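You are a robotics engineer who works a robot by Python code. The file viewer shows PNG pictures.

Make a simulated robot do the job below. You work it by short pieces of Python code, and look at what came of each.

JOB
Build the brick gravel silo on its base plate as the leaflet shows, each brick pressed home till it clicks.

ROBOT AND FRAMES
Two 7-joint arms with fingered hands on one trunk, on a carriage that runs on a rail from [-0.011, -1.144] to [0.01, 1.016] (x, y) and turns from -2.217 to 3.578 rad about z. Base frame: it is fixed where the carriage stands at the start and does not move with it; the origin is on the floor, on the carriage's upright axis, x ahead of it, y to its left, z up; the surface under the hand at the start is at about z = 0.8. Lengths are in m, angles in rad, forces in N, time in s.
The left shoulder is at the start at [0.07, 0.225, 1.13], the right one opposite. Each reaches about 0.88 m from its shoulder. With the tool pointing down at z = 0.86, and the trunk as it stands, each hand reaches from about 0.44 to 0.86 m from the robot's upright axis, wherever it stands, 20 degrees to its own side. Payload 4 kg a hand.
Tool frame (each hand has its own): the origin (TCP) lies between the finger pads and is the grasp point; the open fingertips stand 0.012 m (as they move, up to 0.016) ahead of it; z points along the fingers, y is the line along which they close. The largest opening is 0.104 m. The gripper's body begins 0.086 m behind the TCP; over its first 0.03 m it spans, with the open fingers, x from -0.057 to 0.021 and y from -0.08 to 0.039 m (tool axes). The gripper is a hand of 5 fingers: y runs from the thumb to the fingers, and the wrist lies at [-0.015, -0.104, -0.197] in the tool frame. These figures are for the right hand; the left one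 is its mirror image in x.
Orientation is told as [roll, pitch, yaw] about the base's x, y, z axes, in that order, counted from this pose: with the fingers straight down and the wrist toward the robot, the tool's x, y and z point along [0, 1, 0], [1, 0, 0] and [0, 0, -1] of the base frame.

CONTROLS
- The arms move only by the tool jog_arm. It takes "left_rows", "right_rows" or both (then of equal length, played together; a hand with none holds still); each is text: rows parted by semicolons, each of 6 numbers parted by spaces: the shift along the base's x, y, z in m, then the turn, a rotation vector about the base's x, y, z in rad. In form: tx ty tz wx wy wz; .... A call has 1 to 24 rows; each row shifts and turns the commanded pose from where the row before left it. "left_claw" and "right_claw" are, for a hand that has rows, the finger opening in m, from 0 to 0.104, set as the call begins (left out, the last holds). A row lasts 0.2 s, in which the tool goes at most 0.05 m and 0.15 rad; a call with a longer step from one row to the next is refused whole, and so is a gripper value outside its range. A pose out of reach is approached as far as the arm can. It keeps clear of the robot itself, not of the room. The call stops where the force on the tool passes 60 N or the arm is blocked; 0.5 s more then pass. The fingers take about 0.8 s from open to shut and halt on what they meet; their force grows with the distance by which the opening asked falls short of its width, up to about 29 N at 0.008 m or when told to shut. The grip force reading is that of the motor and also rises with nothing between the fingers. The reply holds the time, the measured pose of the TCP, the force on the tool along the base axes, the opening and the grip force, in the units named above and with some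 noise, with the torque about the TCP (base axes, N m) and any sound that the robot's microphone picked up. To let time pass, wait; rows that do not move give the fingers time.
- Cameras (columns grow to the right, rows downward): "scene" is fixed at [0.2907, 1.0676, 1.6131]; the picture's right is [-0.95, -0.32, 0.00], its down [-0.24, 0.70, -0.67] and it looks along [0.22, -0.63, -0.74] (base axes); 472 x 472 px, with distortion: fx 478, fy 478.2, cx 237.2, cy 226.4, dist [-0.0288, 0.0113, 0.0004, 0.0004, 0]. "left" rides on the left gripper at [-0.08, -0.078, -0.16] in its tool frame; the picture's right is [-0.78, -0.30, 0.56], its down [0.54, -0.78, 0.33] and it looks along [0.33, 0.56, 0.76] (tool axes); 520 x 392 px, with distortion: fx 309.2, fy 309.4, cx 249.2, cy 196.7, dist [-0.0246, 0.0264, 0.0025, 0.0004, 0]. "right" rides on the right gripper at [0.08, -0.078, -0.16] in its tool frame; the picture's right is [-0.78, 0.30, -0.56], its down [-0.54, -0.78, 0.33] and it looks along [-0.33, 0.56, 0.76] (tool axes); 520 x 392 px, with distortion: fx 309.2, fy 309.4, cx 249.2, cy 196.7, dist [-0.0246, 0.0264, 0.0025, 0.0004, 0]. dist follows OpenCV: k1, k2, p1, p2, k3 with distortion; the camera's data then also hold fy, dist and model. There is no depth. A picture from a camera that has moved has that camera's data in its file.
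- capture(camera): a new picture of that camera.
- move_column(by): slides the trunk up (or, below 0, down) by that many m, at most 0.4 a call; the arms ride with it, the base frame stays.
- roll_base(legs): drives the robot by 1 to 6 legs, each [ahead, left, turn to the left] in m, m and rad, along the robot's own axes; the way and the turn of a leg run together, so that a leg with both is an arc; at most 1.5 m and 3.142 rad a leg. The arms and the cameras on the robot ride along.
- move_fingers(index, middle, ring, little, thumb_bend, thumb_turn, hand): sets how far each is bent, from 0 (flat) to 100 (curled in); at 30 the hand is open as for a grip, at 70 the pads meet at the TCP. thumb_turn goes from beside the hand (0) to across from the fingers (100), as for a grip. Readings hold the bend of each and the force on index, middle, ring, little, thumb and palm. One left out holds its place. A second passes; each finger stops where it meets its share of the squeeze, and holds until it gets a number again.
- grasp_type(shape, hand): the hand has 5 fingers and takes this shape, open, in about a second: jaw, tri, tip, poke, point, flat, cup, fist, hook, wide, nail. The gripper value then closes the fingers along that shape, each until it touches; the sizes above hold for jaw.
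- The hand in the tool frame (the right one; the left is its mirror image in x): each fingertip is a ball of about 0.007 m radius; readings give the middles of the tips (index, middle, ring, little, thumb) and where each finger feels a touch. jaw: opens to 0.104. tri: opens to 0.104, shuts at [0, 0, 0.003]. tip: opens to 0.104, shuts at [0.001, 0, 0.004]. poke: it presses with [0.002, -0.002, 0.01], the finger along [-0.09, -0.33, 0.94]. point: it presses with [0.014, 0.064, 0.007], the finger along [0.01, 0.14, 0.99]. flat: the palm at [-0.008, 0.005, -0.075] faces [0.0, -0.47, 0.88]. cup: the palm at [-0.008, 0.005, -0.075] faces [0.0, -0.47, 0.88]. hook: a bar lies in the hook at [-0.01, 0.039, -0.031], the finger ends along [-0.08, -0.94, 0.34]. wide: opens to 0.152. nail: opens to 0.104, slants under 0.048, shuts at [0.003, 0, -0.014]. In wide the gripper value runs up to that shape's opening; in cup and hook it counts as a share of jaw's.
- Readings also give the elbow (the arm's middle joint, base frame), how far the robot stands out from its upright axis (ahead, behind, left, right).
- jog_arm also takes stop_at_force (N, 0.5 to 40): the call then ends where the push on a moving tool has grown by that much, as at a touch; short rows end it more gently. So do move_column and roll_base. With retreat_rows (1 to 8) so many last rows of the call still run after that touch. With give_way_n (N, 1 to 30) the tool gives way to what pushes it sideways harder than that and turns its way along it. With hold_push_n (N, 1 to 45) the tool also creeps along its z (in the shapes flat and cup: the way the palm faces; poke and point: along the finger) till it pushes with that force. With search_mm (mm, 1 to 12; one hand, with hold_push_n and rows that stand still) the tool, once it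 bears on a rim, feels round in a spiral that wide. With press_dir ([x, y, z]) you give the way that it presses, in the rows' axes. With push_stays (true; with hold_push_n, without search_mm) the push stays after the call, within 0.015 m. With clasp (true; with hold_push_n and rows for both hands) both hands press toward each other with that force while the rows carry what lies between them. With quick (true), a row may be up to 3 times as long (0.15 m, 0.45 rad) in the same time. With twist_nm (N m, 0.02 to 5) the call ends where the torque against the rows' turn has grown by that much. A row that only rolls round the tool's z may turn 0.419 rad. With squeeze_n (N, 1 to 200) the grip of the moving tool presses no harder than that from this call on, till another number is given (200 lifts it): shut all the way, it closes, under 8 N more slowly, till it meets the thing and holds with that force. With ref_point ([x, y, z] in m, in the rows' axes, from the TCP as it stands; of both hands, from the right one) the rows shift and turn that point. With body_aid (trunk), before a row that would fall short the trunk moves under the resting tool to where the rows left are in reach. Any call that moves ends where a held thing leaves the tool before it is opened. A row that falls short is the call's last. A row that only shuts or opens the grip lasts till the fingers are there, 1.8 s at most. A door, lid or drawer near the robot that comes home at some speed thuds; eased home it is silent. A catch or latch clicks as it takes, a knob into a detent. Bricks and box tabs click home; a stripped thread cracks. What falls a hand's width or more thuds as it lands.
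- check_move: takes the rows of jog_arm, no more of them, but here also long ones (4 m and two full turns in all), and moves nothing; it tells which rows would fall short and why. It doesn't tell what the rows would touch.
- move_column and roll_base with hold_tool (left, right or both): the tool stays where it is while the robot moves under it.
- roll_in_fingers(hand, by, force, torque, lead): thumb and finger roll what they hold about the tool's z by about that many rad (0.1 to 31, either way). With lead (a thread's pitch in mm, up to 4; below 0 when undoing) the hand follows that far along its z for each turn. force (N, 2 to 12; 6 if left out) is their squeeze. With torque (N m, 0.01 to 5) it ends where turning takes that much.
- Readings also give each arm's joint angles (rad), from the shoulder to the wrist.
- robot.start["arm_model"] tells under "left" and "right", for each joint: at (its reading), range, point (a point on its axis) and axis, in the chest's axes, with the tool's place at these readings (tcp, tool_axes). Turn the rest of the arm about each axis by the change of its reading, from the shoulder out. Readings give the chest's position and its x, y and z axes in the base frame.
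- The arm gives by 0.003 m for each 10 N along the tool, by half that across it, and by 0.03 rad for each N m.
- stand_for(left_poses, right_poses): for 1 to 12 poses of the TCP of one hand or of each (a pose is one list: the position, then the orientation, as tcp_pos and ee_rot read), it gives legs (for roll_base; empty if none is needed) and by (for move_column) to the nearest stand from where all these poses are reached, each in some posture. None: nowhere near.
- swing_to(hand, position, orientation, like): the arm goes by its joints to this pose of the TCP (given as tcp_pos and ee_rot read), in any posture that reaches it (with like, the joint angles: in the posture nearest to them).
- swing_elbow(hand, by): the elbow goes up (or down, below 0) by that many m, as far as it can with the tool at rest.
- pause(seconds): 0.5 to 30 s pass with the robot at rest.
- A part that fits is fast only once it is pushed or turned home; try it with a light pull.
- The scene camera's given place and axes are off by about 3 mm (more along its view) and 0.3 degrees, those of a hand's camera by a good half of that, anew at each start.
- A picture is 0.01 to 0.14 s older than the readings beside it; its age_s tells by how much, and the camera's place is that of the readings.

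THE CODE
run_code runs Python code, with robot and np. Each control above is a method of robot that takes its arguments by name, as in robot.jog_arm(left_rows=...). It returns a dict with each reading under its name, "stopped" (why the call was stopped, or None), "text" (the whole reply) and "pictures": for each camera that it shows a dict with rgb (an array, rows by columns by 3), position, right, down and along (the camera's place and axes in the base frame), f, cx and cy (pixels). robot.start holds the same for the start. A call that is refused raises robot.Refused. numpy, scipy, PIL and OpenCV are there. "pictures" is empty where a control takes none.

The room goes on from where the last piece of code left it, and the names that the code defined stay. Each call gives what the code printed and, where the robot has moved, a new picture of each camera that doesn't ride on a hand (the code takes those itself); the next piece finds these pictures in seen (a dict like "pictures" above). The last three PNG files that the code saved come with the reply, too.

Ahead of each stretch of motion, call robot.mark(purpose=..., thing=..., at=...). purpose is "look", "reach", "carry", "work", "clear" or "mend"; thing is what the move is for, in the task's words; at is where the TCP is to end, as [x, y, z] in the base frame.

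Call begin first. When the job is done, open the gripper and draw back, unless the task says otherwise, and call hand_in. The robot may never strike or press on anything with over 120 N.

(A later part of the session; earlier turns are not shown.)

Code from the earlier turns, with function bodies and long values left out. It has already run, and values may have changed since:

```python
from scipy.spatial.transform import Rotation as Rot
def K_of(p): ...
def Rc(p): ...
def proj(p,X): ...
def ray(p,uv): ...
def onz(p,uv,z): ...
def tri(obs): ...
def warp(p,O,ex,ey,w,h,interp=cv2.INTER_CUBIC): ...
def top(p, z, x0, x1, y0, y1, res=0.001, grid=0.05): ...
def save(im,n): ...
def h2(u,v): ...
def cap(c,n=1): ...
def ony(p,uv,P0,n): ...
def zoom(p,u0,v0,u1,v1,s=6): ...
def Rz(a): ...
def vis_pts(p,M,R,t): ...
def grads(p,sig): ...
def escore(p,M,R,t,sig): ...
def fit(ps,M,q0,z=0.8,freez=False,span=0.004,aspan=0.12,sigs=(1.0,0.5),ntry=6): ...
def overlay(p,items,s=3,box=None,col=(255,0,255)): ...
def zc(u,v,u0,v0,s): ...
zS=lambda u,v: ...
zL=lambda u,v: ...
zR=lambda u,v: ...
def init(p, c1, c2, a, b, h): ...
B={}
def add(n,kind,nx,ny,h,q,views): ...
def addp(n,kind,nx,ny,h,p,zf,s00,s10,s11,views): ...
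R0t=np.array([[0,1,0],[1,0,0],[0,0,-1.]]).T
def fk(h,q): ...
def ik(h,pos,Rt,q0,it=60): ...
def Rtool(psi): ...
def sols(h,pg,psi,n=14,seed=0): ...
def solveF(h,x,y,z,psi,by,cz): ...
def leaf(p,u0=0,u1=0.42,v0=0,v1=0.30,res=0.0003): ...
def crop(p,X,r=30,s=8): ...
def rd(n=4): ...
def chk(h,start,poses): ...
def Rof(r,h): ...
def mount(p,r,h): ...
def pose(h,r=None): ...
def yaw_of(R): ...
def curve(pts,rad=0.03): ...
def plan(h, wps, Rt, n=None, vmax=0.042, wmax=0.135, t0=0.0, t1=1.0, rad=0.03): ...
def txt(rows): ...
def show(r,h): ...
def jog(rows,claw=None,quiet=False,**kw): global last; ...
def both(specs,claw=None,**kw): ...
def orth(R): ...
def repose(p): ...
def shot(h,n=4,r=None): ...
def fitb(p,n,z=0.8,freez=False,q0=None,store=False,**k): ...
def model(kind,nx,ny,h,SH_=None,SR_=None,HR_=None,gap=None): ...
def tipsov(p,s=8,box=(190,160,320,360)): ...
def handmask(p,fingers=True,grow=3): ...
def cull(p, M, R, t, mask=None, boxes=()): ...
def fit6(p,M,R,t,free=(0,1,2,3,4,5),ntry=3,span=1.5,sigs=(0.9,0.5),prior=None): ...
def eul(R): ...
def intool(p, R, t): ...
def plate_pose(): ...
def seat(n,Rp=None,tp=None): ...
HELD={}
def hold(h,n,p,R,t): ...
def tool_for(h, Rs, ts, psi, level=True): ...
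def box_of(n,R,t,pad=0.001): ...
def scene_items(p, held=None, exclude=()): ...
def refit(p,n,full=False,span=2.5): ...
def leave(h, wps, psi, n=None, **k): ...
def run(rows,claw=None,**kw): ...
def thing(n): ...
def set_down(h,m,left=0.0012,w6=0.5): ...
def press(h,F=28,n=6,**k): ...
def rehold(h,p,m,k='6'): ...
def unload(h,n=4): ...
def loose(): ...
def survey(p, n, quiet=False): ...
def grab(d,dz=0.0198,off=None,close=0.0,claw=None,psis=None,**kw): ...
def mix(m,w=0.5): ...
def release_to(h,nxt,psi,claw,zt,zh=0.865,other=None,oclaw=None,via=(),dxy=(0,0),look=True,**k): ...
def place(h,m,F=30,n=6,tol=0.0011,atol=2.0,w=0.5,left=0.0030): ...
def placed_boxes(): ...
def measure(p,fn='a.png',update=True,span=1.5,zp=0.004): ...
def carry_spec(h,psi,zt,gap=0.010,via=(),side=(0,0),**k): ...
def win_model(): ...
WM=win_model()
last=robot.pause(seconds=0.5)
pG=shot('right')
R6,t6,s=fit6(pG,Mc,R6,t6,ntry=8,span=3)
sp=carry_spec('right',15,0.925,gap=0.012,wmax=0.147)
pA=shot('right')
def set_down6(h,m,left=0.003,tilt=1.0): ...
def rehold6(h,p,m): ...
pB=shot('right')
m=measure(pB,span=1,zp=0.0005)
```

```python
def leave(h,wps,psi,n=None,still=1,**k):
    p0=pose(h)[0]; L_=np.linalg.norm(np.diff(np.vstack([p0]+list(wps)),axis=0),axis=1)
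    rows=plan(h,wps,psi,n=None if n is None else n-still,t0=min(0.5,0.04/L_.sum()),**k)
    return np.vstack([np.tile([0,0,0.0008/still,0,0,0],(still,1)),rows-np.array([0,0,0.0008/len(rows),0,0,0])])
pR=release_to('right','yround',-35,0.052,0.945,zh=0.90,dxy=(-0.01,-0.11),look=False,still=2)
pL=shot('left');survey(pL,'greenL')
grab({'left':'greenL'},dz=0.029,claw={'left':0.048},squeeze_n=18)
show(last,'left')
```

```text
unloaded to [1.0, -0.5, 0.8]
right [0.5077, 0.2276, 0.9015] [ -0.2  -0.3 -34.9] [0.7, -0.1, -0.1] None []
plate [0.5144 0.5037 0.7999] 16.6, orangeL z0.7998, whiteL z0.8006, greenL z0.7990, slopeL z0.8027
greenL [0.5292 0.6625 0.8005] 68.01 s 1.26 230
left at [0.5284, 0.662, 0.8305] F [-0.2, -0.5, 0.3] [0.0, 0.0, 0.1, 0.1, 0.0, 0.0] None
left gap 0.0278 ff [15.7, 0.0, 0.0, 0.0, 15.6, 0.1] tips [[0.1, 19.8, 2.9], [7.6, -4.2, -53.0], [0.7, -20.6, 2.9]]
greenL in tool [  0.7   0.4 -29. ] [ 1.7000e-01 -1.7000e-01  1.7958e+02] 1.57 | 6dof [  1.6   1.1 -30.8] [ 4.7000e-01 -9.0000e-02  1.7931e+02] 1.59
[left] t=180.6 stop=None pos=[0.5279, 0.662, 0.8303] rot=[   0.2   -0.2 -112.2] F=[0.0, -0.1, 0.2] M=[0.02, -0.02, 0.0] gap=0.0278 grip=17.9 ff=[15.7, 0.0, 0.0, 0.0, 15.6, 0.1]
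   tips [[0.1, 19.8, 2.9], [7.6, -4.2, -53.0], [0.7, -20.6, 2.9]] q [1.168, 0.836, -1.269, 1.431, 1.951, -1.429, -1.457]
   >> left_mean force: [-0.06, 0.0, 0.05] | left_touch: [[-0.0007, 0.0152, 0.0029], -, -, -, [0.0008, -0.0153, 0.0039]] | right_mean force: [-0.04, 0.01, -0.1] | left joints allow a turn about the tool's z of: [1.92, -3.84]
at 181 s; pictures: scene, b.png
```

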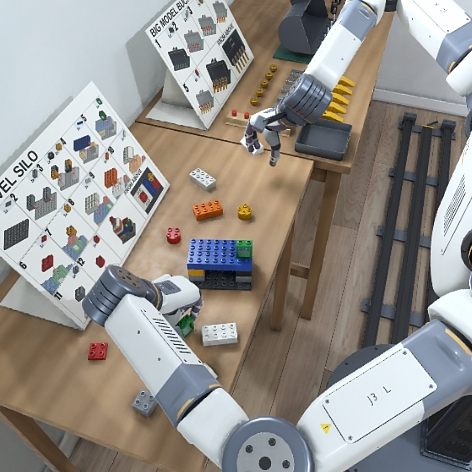

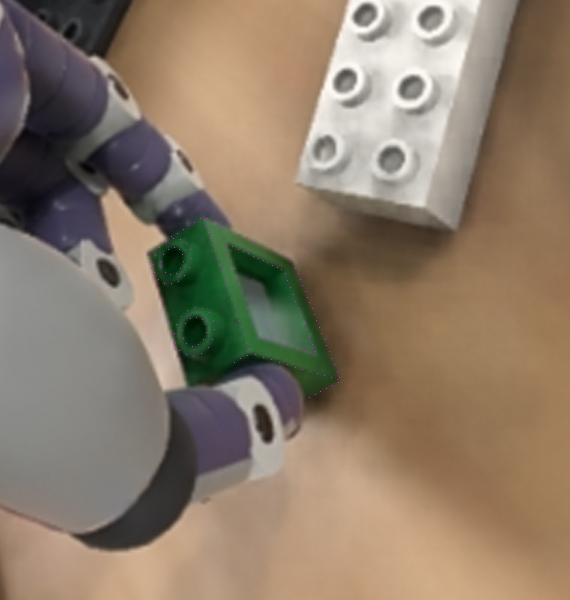

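```python
sp=carry_spec('left',16,0.925,gap=0.012,side=(0,0.007),wmax=0.147)
both({'left':sp})
pA=shot('left');m=measure(pA,span=3)
```

```text
[left] t=185.5 stop=None pos=[0.4584, 0.519, 0.9036] rot=[-0.4 -0.2 16.7] F=[0.5, -0.2, 1.1] M=[-0.01, 0.05, 0.0] gap=0.0272 grip=18.2 ff=[15.9, 0.0, 0.1, 0.0, 15.8, 0.0]
   tips [[0.1, 19.8, 2.9], [8.6, -2.6, -58.0], [0.7, -20.6, 2.9]] q [1.44, 0.538, -1.56, 2.236, 0.838, -1.834, 1.901]
   >> left_touch: [[-0.0001, 0.0158, 0.0029], -, -, -, [0.0, -0.016, 0.0027]] | left joints allow a turn about the tool's z of: [4.712, -1.047]
plate [0.5144 0.5024 0.8001] 16.76 s 1.41 2440
 held3 off seat (a,b,z mm) [-0.5  7.9 10.7] tilt/yaw [-0.6 -0.  -0.7] s 1.57 | in tool [  0.3   0.1 -29. ] [0.2, -0.2, 179.4]
 held6 off seat (a,b,z mm) [-0.4  8.5 10.6] tilt/yaw [ 0.3  0.  -0.4] s 1.6 | in tool [  0.4   0.7 -29.1] [-0.7, -0.2, 179.6]
at 186 s; pictures: scene, a.png
```

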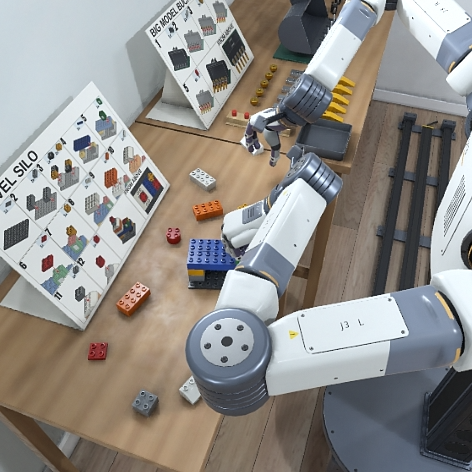

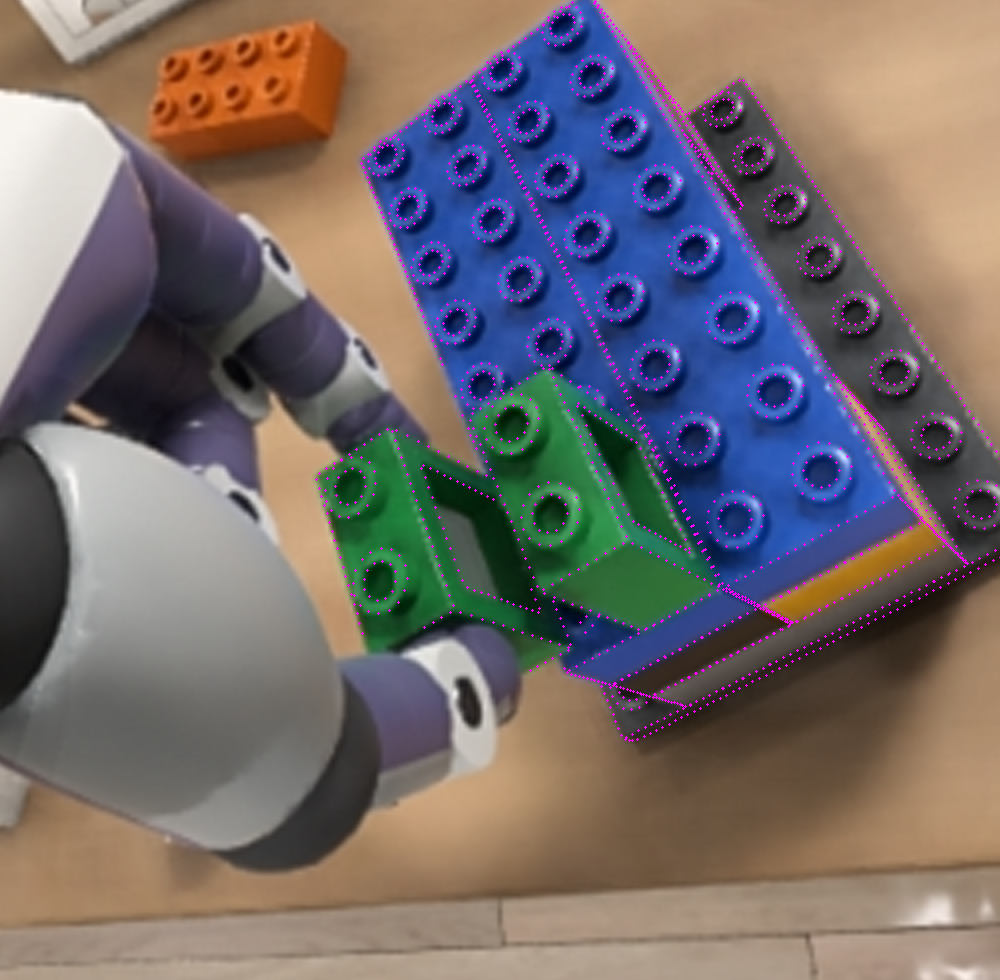

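```python
ok,m=place('left',m,F=14,n=6,w=0.6,atol=3)
```

```text
[left] t=186.8 stop=None pos=[0.4629, 0.511, 0.8969] rot=[-0.4 -0.1 17.4] F=[-0.2, 0.1, 2.0] M=[0.02, -0.02, 0.0] gap=0.0269 grip=17.7 ff=[16.0, 0.0, 0.0, 0.0, 16.3, 0.0]
   tips [[0.1, 19.8, 2.9], [8.6, -2.6, -58.0], [0.6, -20.1, 3.8]] q [1.478, 0.508, -1.63, 2.204, 0.846, -1.794, 1.955]
   >> left_touch: [[0.0004, 0.0156, 0.003], -, -, -, [0.0009, -0.0158, 0.0032]] | left joints allow a turn about the tool's z of: [4.712, -1.047]
plate [0.5159 0.5024 0.8007] 16.54 s 1.36 2321
 held3 off seat (a,b,z mm) [ 0.2 -0.5  3.4] tilt/yaw [-0.6  0.1 -0.7] s 1.77 | in tool [  0.5   0.4 -29. ] [0.2, -0.2, 178.5]
 held6 off seat (a,b,z mm) [-0.1 -1.   4.2] tilt/yaw [-0.8 -0.  -0.8] s 1.78 | in tool [  0.2  -0.1 -28.2] [0.4, -0.1, 178.4]
[left] t=188.3 stop=None pos=[0.4616, 0.5134, 0.8918] rot=[-0.5 -0.4 17.5] F=[-2.0, 1.0, 13.5] M=[0.02, 0.0, 0.05] gap=0.0274 grip=18.1 ff=[17.2, 0.1, 0.0, 0.0, 18.6, 0.0]
   tips [[0.1, 19.8, 2.9], [8.6, -2.6, -58.0], [1.2, -20.3, 1.8]] q [1.466, 0.506, -1.639, 2.201, 0.826, -1.789, 1.957]
   >> left_mean force: [-0.88, 0.43, 8.98] | left_touch: [[-0.0002, 0.0169, 0.0026], -, -, -, [0.0009, -0.0161, 0.0022]] | right_mean force: [0.05, -0.1, -0.04] | left joints allow a turn about the tool's z of: [4.712, -1.047] | heard: click
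CLICK
plate [0.5149 0.5052 0.8002] 16.61 s 1.35 2269
 held3 off seat (a,b,z mm) [ 0.7  0.1 -1.2] tilt/yaw [-0.7 -0.2 -0.2] s 1.68 | in tool [  1.3   1.3 -29. ] [0.2, -0.2, 178.9]
 held6 off seat (a,b,z mm) [ 0.9  0.  -0.8] tilt/yaw [-0.5 -0.9 -0.4] s 1.7 | in tool [  1.5   1.2 -28.6] [-0.0, 0.5, 178.6]
at 188 s; pictures: scene, a.png
```

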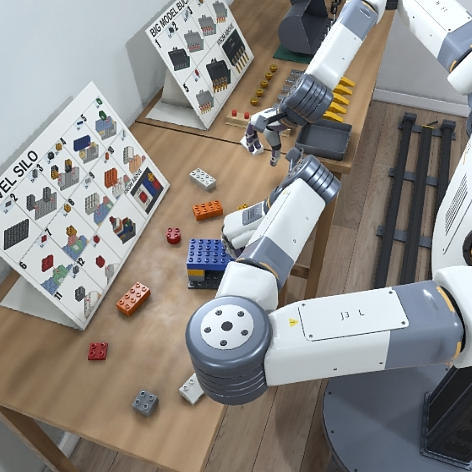

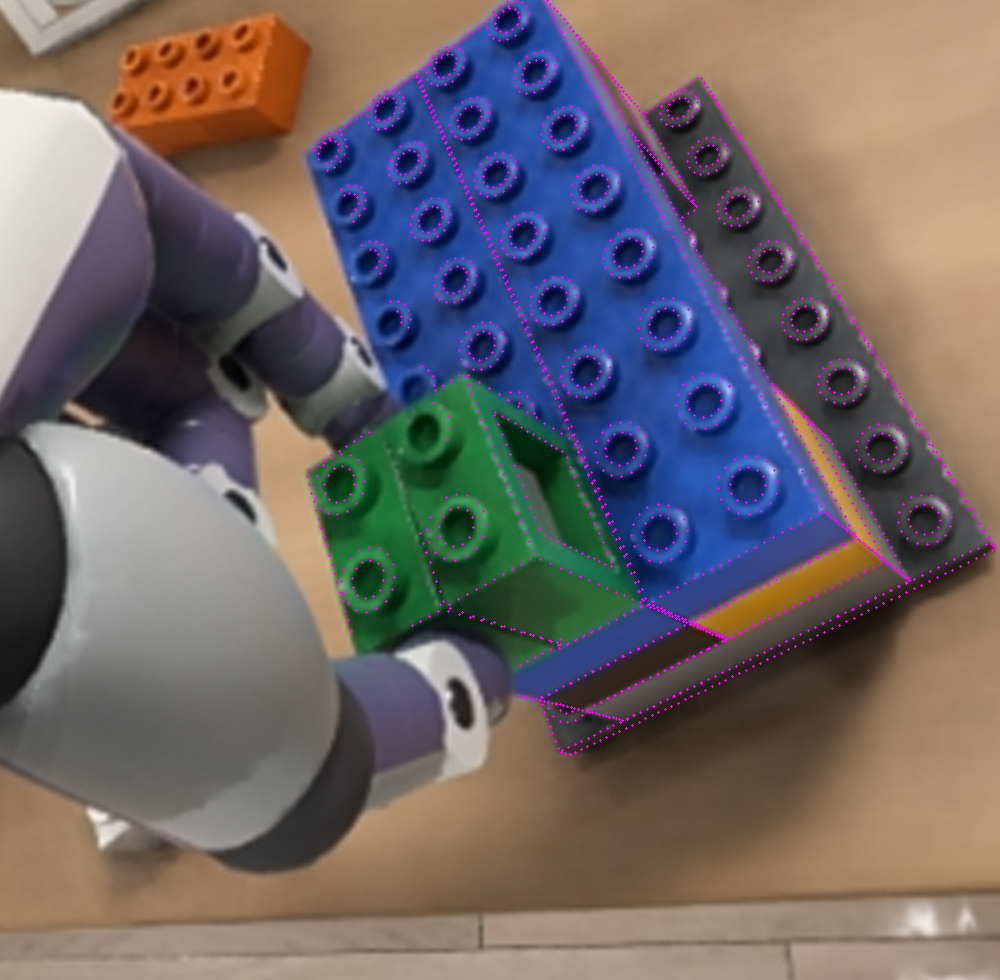

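```python
pL=release_to('left','redP',20.6,0.050,0.935,zh=0.862,look=False,via=[[0.50,0.60,0.935]])
last=robot.grasp_type(shape='tri',hand='left');show(last,'left')
pL=shot('left');survey(pL,'redP');save(overlay(pL,[B['redP']['fit']],2),'a.png')
print(chk('left',[*last['left_tcp_pos'],20.6],[(.666,.751,.81,20.6),(.666,.751,.9,20.6),(.464,.506,.945,16.6),(.464,.506,.91,16.6)]).split('\n')[0])
```

```text
unloaded to [-0.1, 0.1, 1.0]
left [0.6676, 0.7497, 0.8617] [-0.2  0.1 20.9] [-1.2, -0.7, 0.6] None []
[left] t=194.0 stop=None pos=[0.6673, 0.7496, 0.8616] rot=[-0.2  0.1 20.9] F=[-0.9, 0.3, 0.5] M=[-0.03, 0.0, -0.01] gap=0.0952 grip=0.1 ff=[0.1, 0.0, 0.0, 0.0, 0.0, 0.0]
   tips [[-8.4, 58.1, 2.6], [9.4, 55.3, 3.8], [0.4, -59.6, 1.8]] q [1.449, 0.867, -1.634, 1.553, 0.88, -1.145, 1.246]
redP z0.8008
redP [0.6673 0.7508 0.8005] 20.3 s 1.45 241
every row is in reach
at 197 s; pictures: scene, a.png
```

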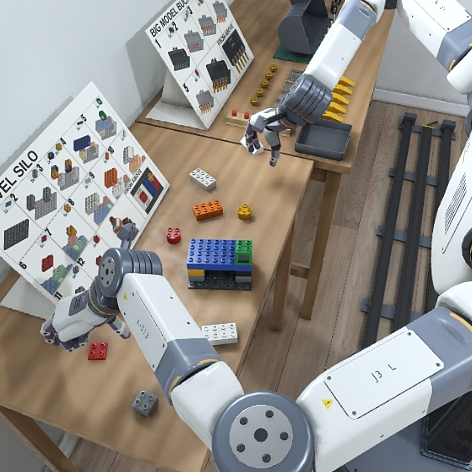

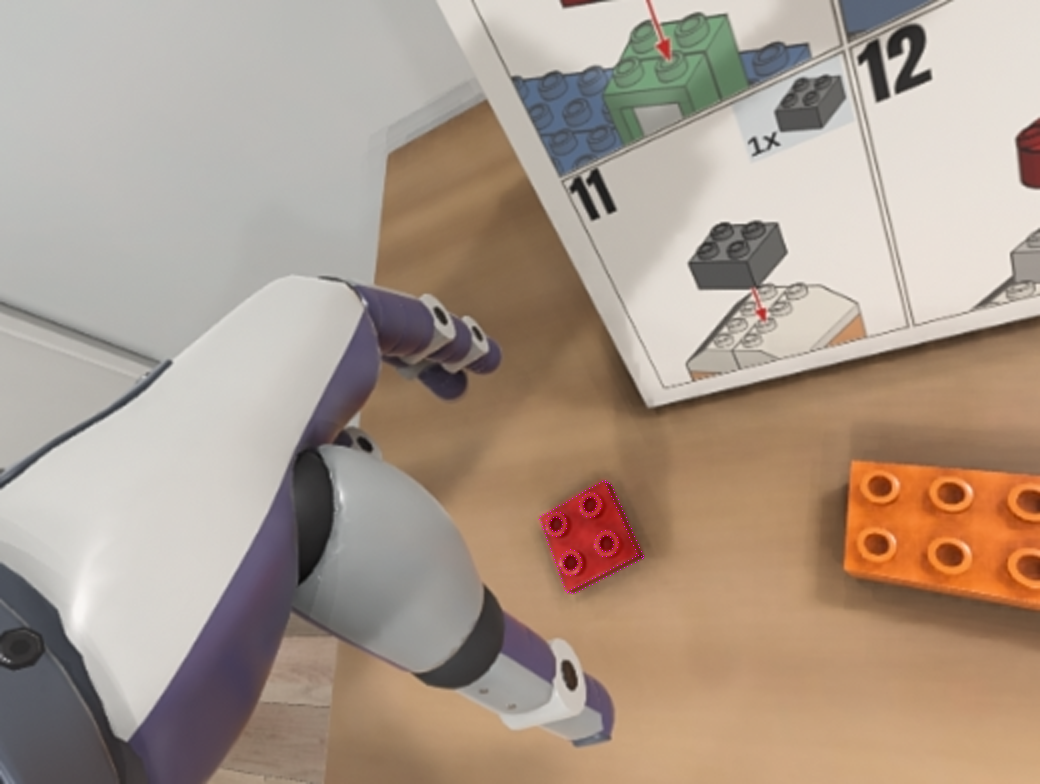

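```python
M,R,t=B['redP']['fit']; g=t+[0,0,0.0115]
robot.mark(purpose='reach',thing='red 2x2 plate',at=g.tolist())
both({'left':([[g[0],g[1],0.84],g],eul(R)[2],dict(vmax=0.014,t1=0.5))},{'left':0.044})
r=jog({'left':np.zeros((3,6))},hold_push_n=4)
r=jog({'left':np.zeros((4,6))},{'left':0.0},hold_push_n=4,squeeze_n=16)
pG=shot('left');t=np.array([pG['tp'][0],pG['tp'][1],pG['tp'][2]-0.0100])
Mc=cull(pG,B['redP']['M'],R,t,handmask(pG,False));R3,t3,s3=fit6(pG,Mc,R,t,(0,1,5),ntry=4,span=2);R6,t6,s=fit6(pG,Mc,R3,t3,ntry=3,span=1)
for a,b in(intool(pG,R3,t3),intool(pG,R6,t6)): print(np.round(b*1e3,1),eul(a))
print(s3,s)
c=proj(pG,t6).astype(int);save(overlay(pG,[(Mc,R6,t6)],7,(c[0]-70,c[1]-70,c[0]+60,c[1]+60)),'a.png')
```

```text
[left] t=198.6 stop=None pos=[0.6653, 0.7533, 0.8124] rot=[ 0.4 -0.2 20.2] F=[1.0, 0.4, 0.9] M=[0.01, 0.01, -0.02] gap=0.0436 grip=0.0 ff=[0.0, 0.0, 0.0, 0.0, 1.0, 0.1]
   tips [[-8.5, 29.3, 4.4], [9.0, 29.1, 4.3], [-0.3, -29.2, 3.1]] q [1.36, 0.848, -1.646, 1.51, 0.799, -1.065, 1.279]
   >> left_touch: [-, -, -, -, [-0.0037, -0.0323, 0.0118]] | left joints allow a turn about the tool's z of: [2.094, -1.92]
[left] t=199.4 stop=None pos=[0.6654, 0.7535, 0.8122] rot=[ 0.4 -0.2 20.2] F=[0.0, 1.1, 3.0] M=[-0.03, 0.04, 0.04] gap=0.0441 grip=0.0 ff=[0.6, 0.1, 0.0, 0.0, 2.8, 0.0]
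   tips [[-8.5, 29.3, 4.4], [9.0, 29.1, 4.3], [-0.1, -29.8, 2.9]] q [1.358, 0.848, -1.646, 1.508, 0.799, -1.063, 1.278]
   >> left_mean force: [0.65, 0.21, 2.48] | left_touch: [[-0.013, 0.0294, 0.0117], -, -, -, [-0.0045, -0.0329, 0.0114]] | right_mean force: [-0.26, 0.39, 0.13] | left joints allow a turn about the tool's z of: [1.92, -1.92]
[left] t=200.8 stop=None pos=[0.6668, 0.7531, 0.8127] rot=[ 0.2 -0.5 20.2] F=[1.4, 1.2, 3.7] M=[-0.01, -0.06, 0.0] gap=0.0232 grip=5.0 ff=[3.9, 0.1, 0.0, 0.1, 1.3, 0.0]
   tips [[-10.0, 13.4, 5.6], [9.4, 14.2, 3.9], [-0.3, -28.9, 3.1]] q [1.358, 0.85, -1.644, 1.508, 0.798, -1.061, 1.279]
   >> left_mean force: [0.06, 0.09, 4.11] | left_touch: [[-0.0078, 0.0125, 0.0107], -, -, -, [0.0012, -0.0238, 0.0082]] | right_mean force: [0.13, -0.07, -0.26] | left joints allow a turn about the tool's z of: [1.92, -1.92]
[ -1.5  -3.9 -10. ] [-0.15  0.47  2.57]
[ -1.1  -3.5 -11.5] [-1.86  1.45  2.67]
0.5010195528951488 0.515253020592821
at 201 s; pictures: scene, a.png
```

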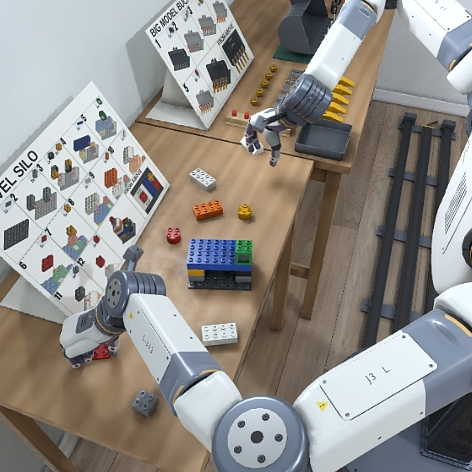

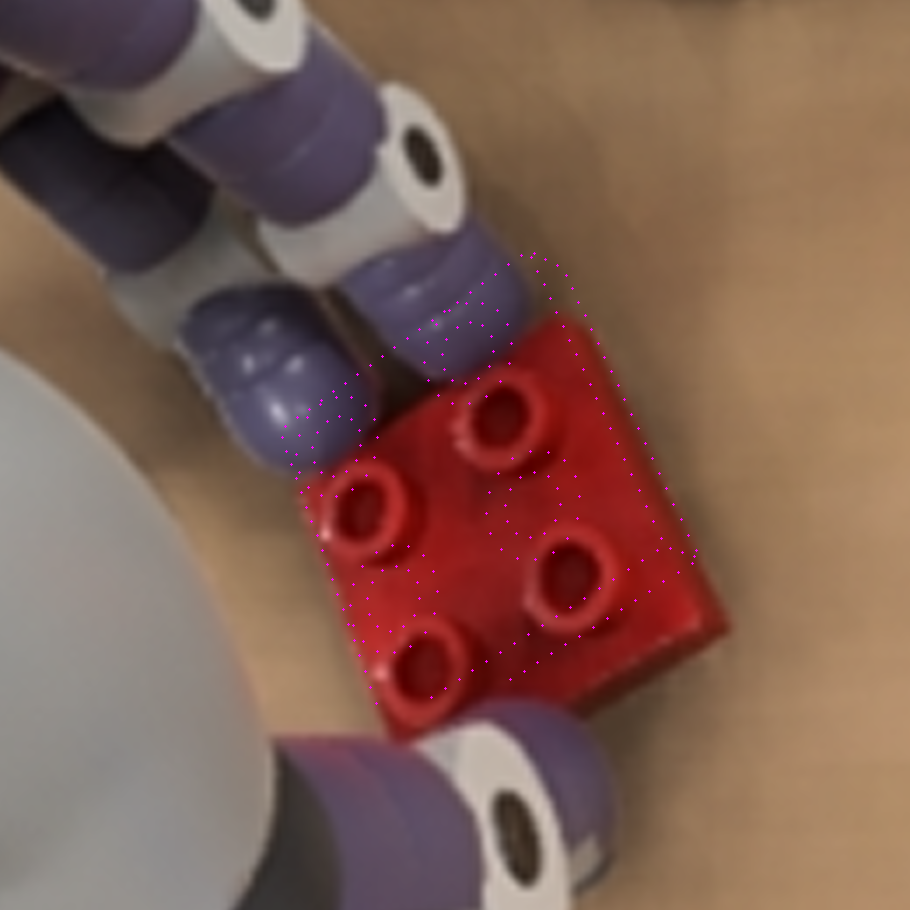

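```python
r=jog({'left':np.zeros((4,6))},{'left':0.0},hold_push_n=2.5,squeeze_n=16)
def inhand(h,n,off,dz,span=3,fn='a.png',R=None):
    p=shot(h); R=Rz(np.radians(yaw_of(p['tR']))) if R is None else R; t=p['tp']+p['tR']@R0t.T@np.array([off[0],off[1],-dz])
    Mc=cull(p,B[n]['M'],R,t,handmask(p,False));R3,t3,s3=fit6(p,Mc,R,t,(0,1,5),ntry=6,span=span)
    Mc=cull(p,B[n]['M'],R3,t3,handmask(p,False));R6,t6,s=fit6(p,Mc,R3,t3,ntry=4,span=1.5)
    for (a,b),s_ in((intool(p,R3,t3),s3),(intool(p,R6,t6),s)): print(np.round(b*1e3,1),np.round(eul(a),1).tolist(),round(s_,2))
    c=proj(p,t6).astype(int);save(overlay(p,[(Mc,R6,t6)],6,(c[0]-75,c[1]-80,c[0]+75,c[1]+65)),fn); return p,(R3,t3),(R6,t6)
tp_=np.array(last['left_fingertips']); pG,f3,f6=inhand('left','redP',((tp_[0,1]+tp_[4,1])/2,-0.002),0.0115)
```

```text
[left] t=201.8 stop=None pos=[0.6664, 0.7529, 0.8149] rot=[ 0.4 -0.3 20.2] F=[-0.4, 0.9, 3.9] M=[-0.02, 0.02, 0.01] gap=0.0202 grip=4.8 ff=[2.7, 1.8, 0.0, 0.1, 4.5, 0.0]
   tips [[-9.9, 13.2, 4.2], [7.2, 12.0, 2.6], [0.6, -26.3, 2.4]] q [1.361, 0.85, -1.642, 1.511, 0.805, -1.068, 1.276]
   >> left_mean force: [-0.52, 0.07, 4.51] | left_touch: [[-0.01, 0.0089, 0.0087], [0.009, 0.0082, 0.0077], -, -, [-0.0007, -0.0223, 0.0086]] | right_mean force: [-0.41, 0.24, 0.13] | left joints allow a turn about the tool's z of: [2.094, -1.92]
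[ -7.7  -4.1 -11.5] [-0.4, 0.3, 2.0] 1.17
[ -6.1  -2.4 -15. ] [0.3, -0.2, 1.8] 1.23
at 202 s; pictures: scene, a.png
```

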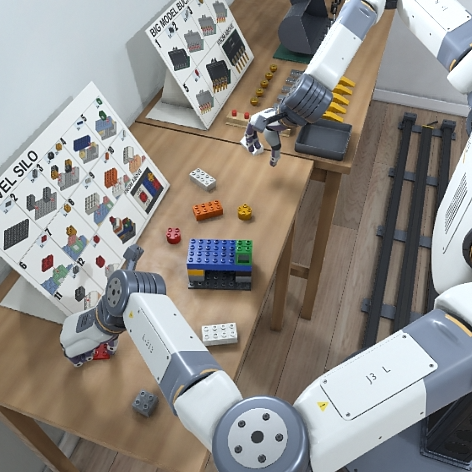

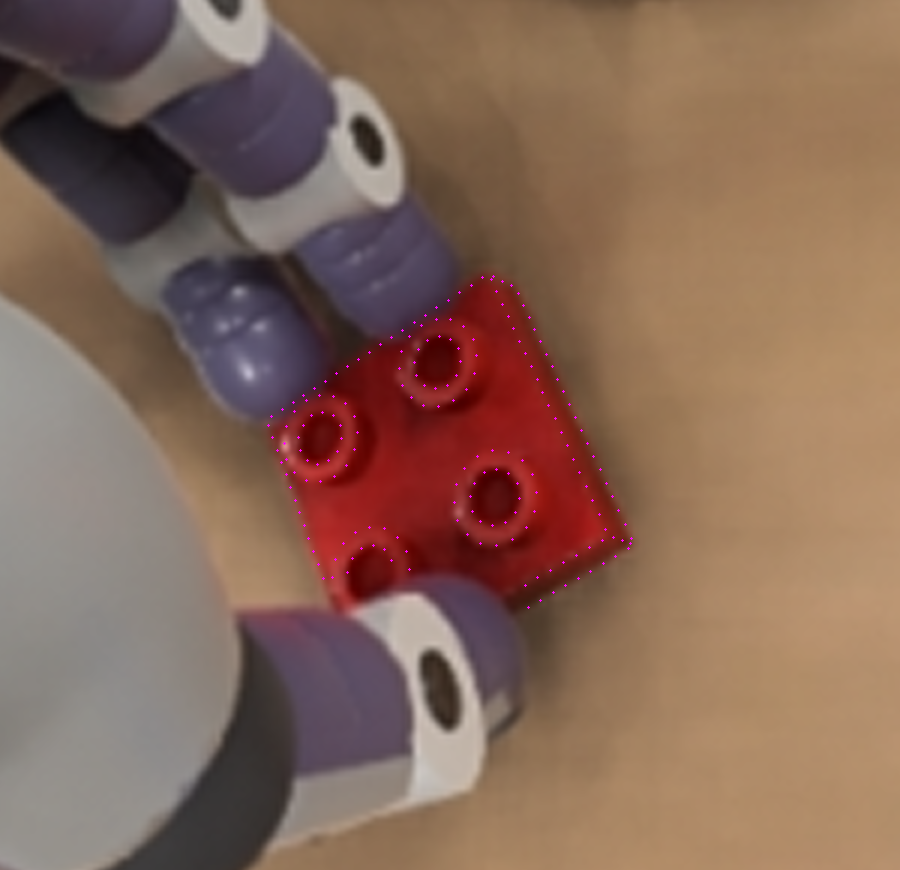

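```python
robot.mark(purpose='mend',thing='red 2x2 plate',at=[0.661,0.749,0.835])
R,t=f6; B['redP']['q']=np.array([t[0],t[1],np.radians(eul(R)[2])]); p0=pose('left')[0]
r=jog({'left':[[0,0,0.003,0,0,0],[(t[0]-p0[0])*.3,(t[1]-p0[1])*.3,0.010,0,0,0],[(t[0]-p0[0])*.7,(t[1]-p0[1])*.7,0.008,0,0,0]]},{'left':0.060})
last=robot.grasp_type(shape='nail',hand='left');show(last,'left');print(np.array(last['left_fingertips'])*1e3,last['left_bend'])
pL=shot('left');survey(pL,'redP');save(overlay(pL,[B['redP']['fit']],2),'a.png')
```

```text
[left] t=202.9 stop=None pos=[0.6611, 0.7492, 0.8325] rot=[ 0.4 -0.3 20.1] F=[0.6, 0.2, -0.1] M=[0.03, 0.01, 0.03] gap=0.0585 grip=0.1 ff=[0.0, 0.1, 0.0, 0.1, 0.0, 0.1]
   tips [[-9.9, 36.5, 4.4], [7.7, 36.1, 4.1], [-0.5, -38.7, 3.2]] q [1.384, 0.867, -1.627, 1.559, 0.817, -1.114, 1.272]
   >> left joints allow a turn about the tool's z of: [2.094, -1.92]
[left] t=203.8 stop=None pos=[0.6611, 0.7495, 0.8324] rot=[ 0.4 -0.2 20.2] F=[-0.9, -0.1, 0.7] M=[0.01, -0.03, 0.01] gap=0.1028 grip=0.1 ff=[0.0, 0.0, 0.0, 0.1, 0.0, 0.0]
   tips [[-0.6, 57.5, 3.8], [8.7, -3.9, -41.7], [-0.4, -58.6, 2.4]] q [1.384, 0.867, -1.627, 1.559, 0.819, -1.114, 1.272]
[[ -0.6  57.5   3.8]
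 [  8.7  -3.9 -41.7]
 [ 25.4  -7.8 -57. ]
 [ 36.4  -8.1 -61.7]
 [ -0.4 -58.6   2.4]] [31.0, 90.0, 95.0, 96.0, 30.0, 98.0]
redP z0.7998
redP [0.6609 0.7488 0.8   ] 22.04 s 1.45 241
at 204 s; pictures: scene, a.png
```

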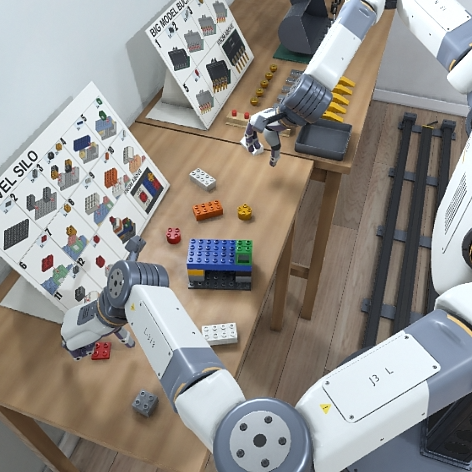

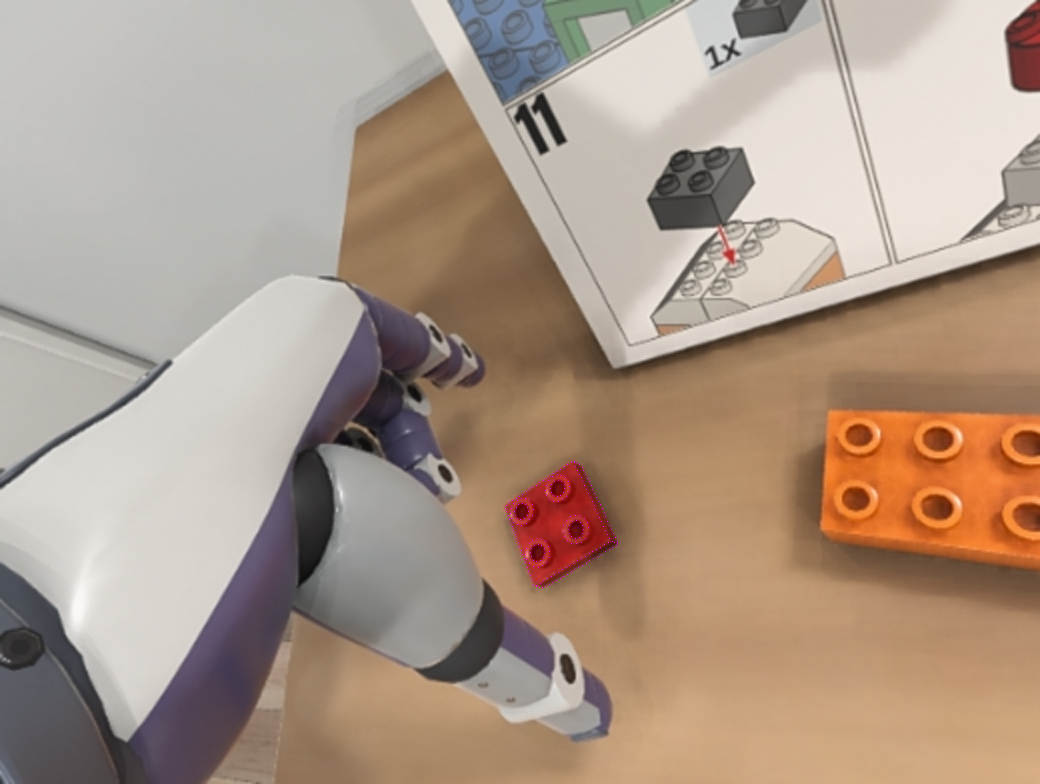

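```python
M,R,t=B['redP']['fit']; psi=eul(R)[2]; g=t+[0,0,0.017]-Rtool(psi)@np.array([-0.002,0,0])
robot.mark(purpose='reach',thing='red 2x2 plate',at=[float(t[0]),float(t[1]),0.797])
jog({'left':plan('left',[g],psi,n=3)},{'left':0.042});print(np.array(last['left_fingertips'])*1e3,last['left_bend'])
pL=shot('left');refit(pL,'redP');save(tipsov(pL,6,(190,160,330,360)),'a.png')
```

```text
[left] t=205.0 stop=None pos=[0.6609, 0.7503, 0.8165] rot=[ 0.  -0.2 21.8] F=[-0.3, 0.8, -0.1] M=[-0.01, -0.02, 0.03] gap=0.0467 grip=2.2 ff=[0.0, 0.0, 0.0, 0.1, 0.0, 0.1]
   tips [[-2.2, 27.9, -13.9], [8.3, -3.0, -47.0], [-0.3, -33.2, -12.9]] q [1.354, 0.857, -1.625, 1.539, 0.791, -1.103, 1.312]
   >> left joints allow a turn about the tool's z of: [2.094, -1.92]
[[ -2.2  27.9 -13.9]
 [  8.3  -3.  -47. ]
 [ 25.4  -7.8 -57. ]
 [ 36.4  -8.1 -61.7]
 [ -0.3 -33.2 -12.9]] [63.0, 93.0, 95.0, 96.0, 39.0, 100.0]
redP [0.6601 0.7473 0.8002] 21.91 1.25 | free z [0.6604 0.748  0.799 ] 21.8 1.26 241
at 205 s; pictures: scene, a.png
```

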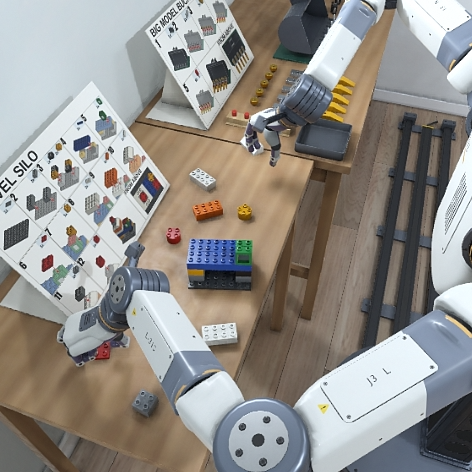

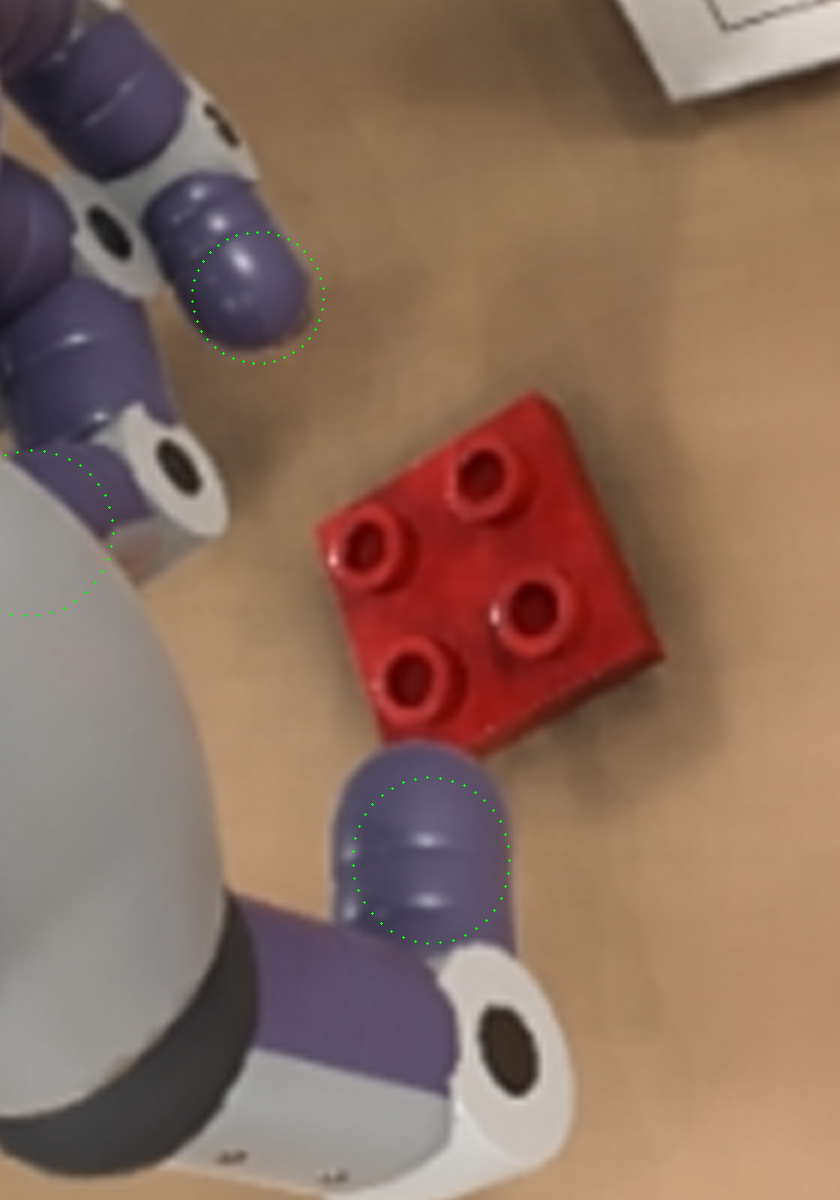

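```python
M,R,t=B['redP']['fit']; t=np.array([0.6602,0.7476,0.7997]); g=t+[0,0,-0.001]-Rtool(21.9)@np.array([-0.0015,-0.001,0])
jog({'left':plan('left',[g],21.9,n=3)})
r=jog({'left':np.zeros((5,6))},hold_push_n=3)
r=jog({'left':np.zeros((5,6))},{'left':0.0},hold_push_n=3,squeeze_n=5)
tp_=np.array(last['left_fingertips']); pG,f3,f6=inhand('left','redP',((tp_[0,1]+tp_[4,1])/2,-0.0015),last['left_tcp_pos'][2]-0.8)
```

```text
[left] t=206.0 stop=None pos=[0.6593, 0.7497, 0.8002] rot=[-0.1  0.2 21.9] F=[-0.9, -0.4, 0.3] M=[0.0, -0.04, -0.05] gap=0.0421 grip=0.1 ff=[0.0, 0.1, 0.1, 0.1, 0.0, 0.0]
   tips [[-2.2, 27.9, -13.9], [8.8, -4.2, -46.9], [-0.8, -28.4, -14.5]] q [1.325, 0.846, -1.628, 1.518, 0.777, -1.08, 1.323]
   >> left joints allow a turn about the tool's z of: [2.094, -1.92]
[left] t=207.3 stop=None pos=[0.6604, 0.7501, 0.7942] rot=[-0.1  0.2 21.8] F=[-0.2, -0.5, -0.1] M=[-0.02, 0.0, 0.01] gap=0.0421 grip=0.2 ff=[0.0, 0.0, 0.1, 0.0, 0.0, 0.1]
   tips [[-2.2, 27.9, -13.9], [8.8, -4.2, -46.9], [-0.8, -28.4, -14.5]] q [1.312, 0.843, -1.628, 1.511, 0.766, -1.072, 1.328]
   >> left_mean force: [0.09, 0.11, -0.11] | right_mean force: [0.17, 0.14, -0.13] | left joints allow a turn about the tool's z of: [2.094, -1.92]
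[left] t=209.6 stop=None pos=[0.6607, 0.7499, 0.7942] rot=[-0.2  0.2 21.8] F=[-1.1, -0.2, 2.6] M=[-0.01, 0.04, 0.0] gap=0.0263 grip=5.3 ff=[6.2, 0.0, 0.0, 0.0, 7.3, 0.1]
   tips [[-3.2, 20.1, -12.5], [9.2, -3.0, -57.7], [-1.4, -22.0, -16.0]] q [1.312, 0.841, -1.627, 1.508, 0.768, -1.07, 1.326]
   >> left_mean force: [-1.4, 0.22, 3.61] | left_touch: [[-0.0013, 0.0151, -0.0092], -, -, -, [0.0004, -0.017, -0.0101]] | right_mean force: [-0.22, 0.04, 0.07] | left joints allow a turn about the tool's z of: [2.094, -1.92]
[-0.3 -2.1  5.8] [0.2, -0.2, -0.5] 1.2
[-0.  -1.8  5.4] [0.9, -0.6, -0.5] 1.19
at 210 s; pictures: scene, a.png
```

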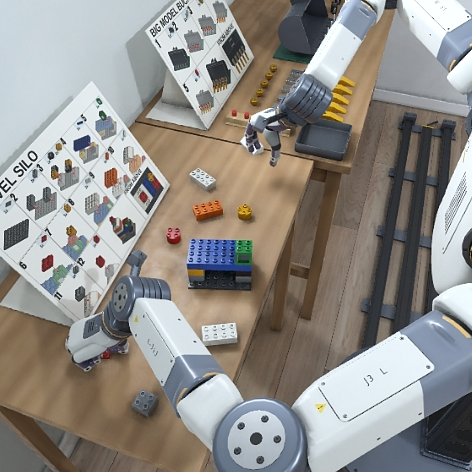

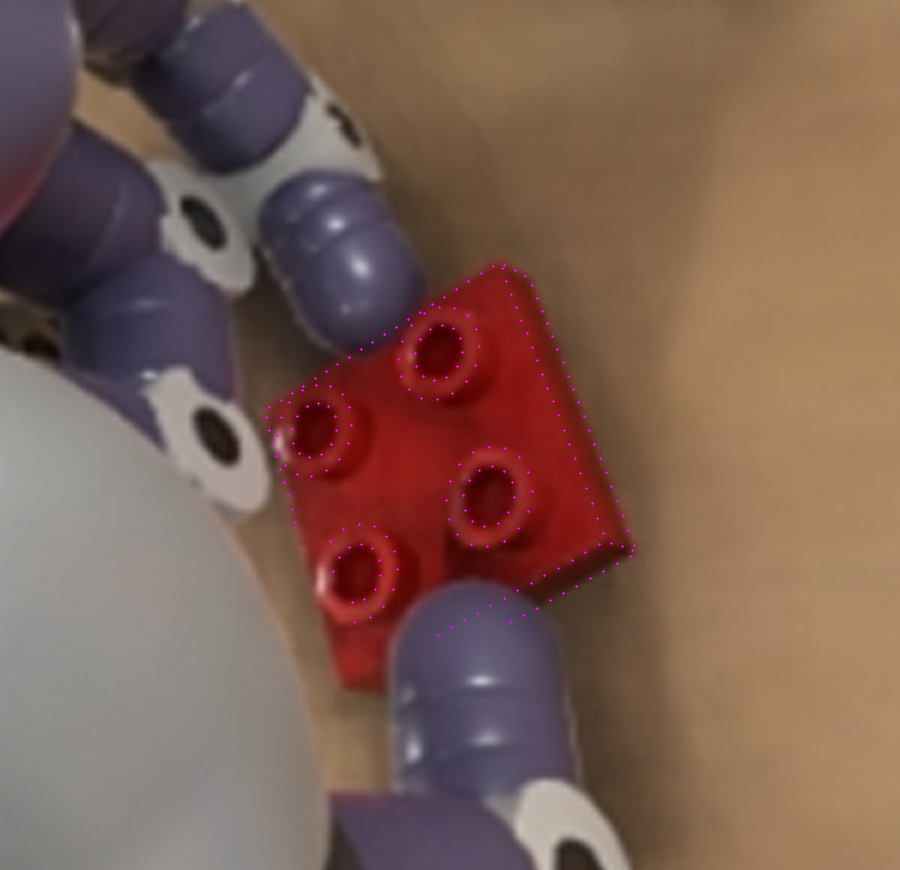

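```python
robot.mark(purpose='carry',thing='red 2x2 plate',at=[0.464,0.506,0.897])
r=jog({'left':[[0,0,0.008,0,0,0],[0,0,0.008,0,0,0]]})
tp_=np.array(last['left_fingertips']); pG,f3,f6=inhand('left','redP',((tp_[0,1]+tp_[4,1])/2,-0.002),-0.0056,span=2)
```

```text
[left] t=210.4 stop=None pos=[0.661, 0.7507, 0.8079] rot=[-0.1  0.2 21.8] F=[-0.4, -0.3, -0.6] M=[-0.01, -0.02, -0.01] gap=0.0261 grip=4.7 ff=[4.9, 0.0, 0.0, 0.0, 5.1, 0.1]
   tips [[-3.2, 20.2, -14.3], [9.2, -3.0, -57.7], [-1.4, -22.0, -16.0]] q [1.33, 0.85, -1.614, 1.525, 0.785, -1.094, 1.309]
   >> left_touch: [[0.0004, 0.015, -0.0093], -, -, -, [0.0006, -0.0173, -0.0083]] | left joints allow a turn about the tool's z of: [2.094, -1.92]
[-1.1 -3.7  5.6] [0.1, -0.2, -2.7] 0.85
[ 0.  -1.5  4.3] [7.8, -2.4, -1.0] 1.14
at 210 s; pictures: scene, a.png
```

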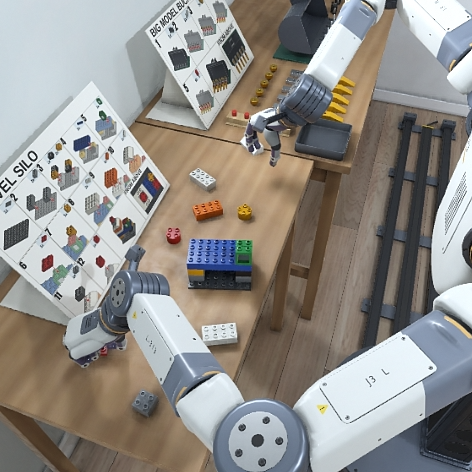

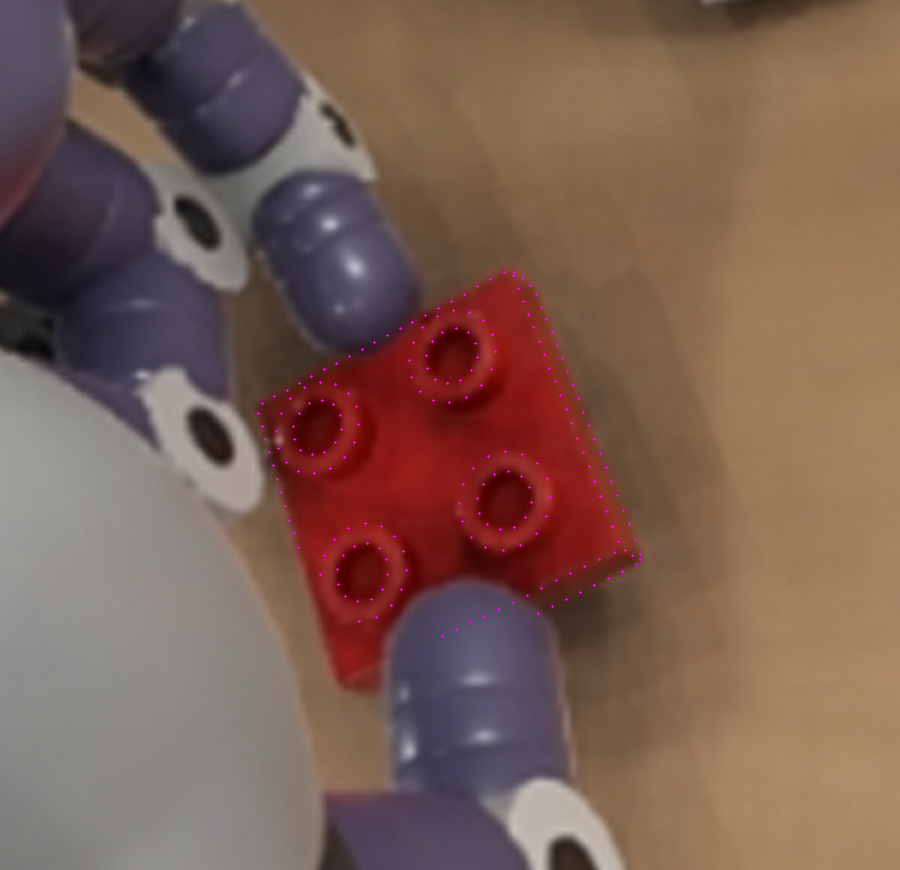

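```python
R6,t6=f6; hold('left','redP',pG,R6,t6)
both({'left':carry_spec('left',16,0.930,gap=0.016,vmax=0.035)})
pA=shot('left');m=measure(pA,span=3,zp=0.001)
```

```text
[left] t=213.7 stop=None pos=[0.4638, 0.5066, 0.9122] rot=[ 0.2  0.3 17.5] F=[-0.1, 0.5, -0.3] M=[0.02, 0.0, -0.03] gap=0.0261 grip=5.3 ff=[4.9, 0.0, 0.0, 0.0, 4.9, 0.1]
   tips [[-3.2, 20.2, -14.3], [9.2, -3.0, -57.7], [-1.4, -22.0, -16.0]] q [1.553, 0.482, -1.611, 2.192, 0.944, -1.812, 1.955]
   >> left_touch: [[-0.0005, 0.0148, -0.0087], -, -, -, [0.0011, -0.0172, -0.0081]] | left joints allow a turn about the tool's z of: [4.712, -1.047]
plate [0.5156 0.5031 0.8002] 16.5 s 1.33 2330
 held3 off seat (a,b,z mm) [-0.7 -0.  14. ] tilt/yaw [ 8. -2.  0.] s 1.51 | in tool [-0.1 -2.1  4.3] [7.8, -2.4, -1.2]
 held6 off seat (a,b,z mm) [-1.5 -0.5 15.5] tilt/yaw [ 9.7 -1.2  0.5] s 1.58 | in tool [-1.  -2.6  5.7] [9.5, -1.6, -0.6]
at 214 s; pictures: scene, a.png
```

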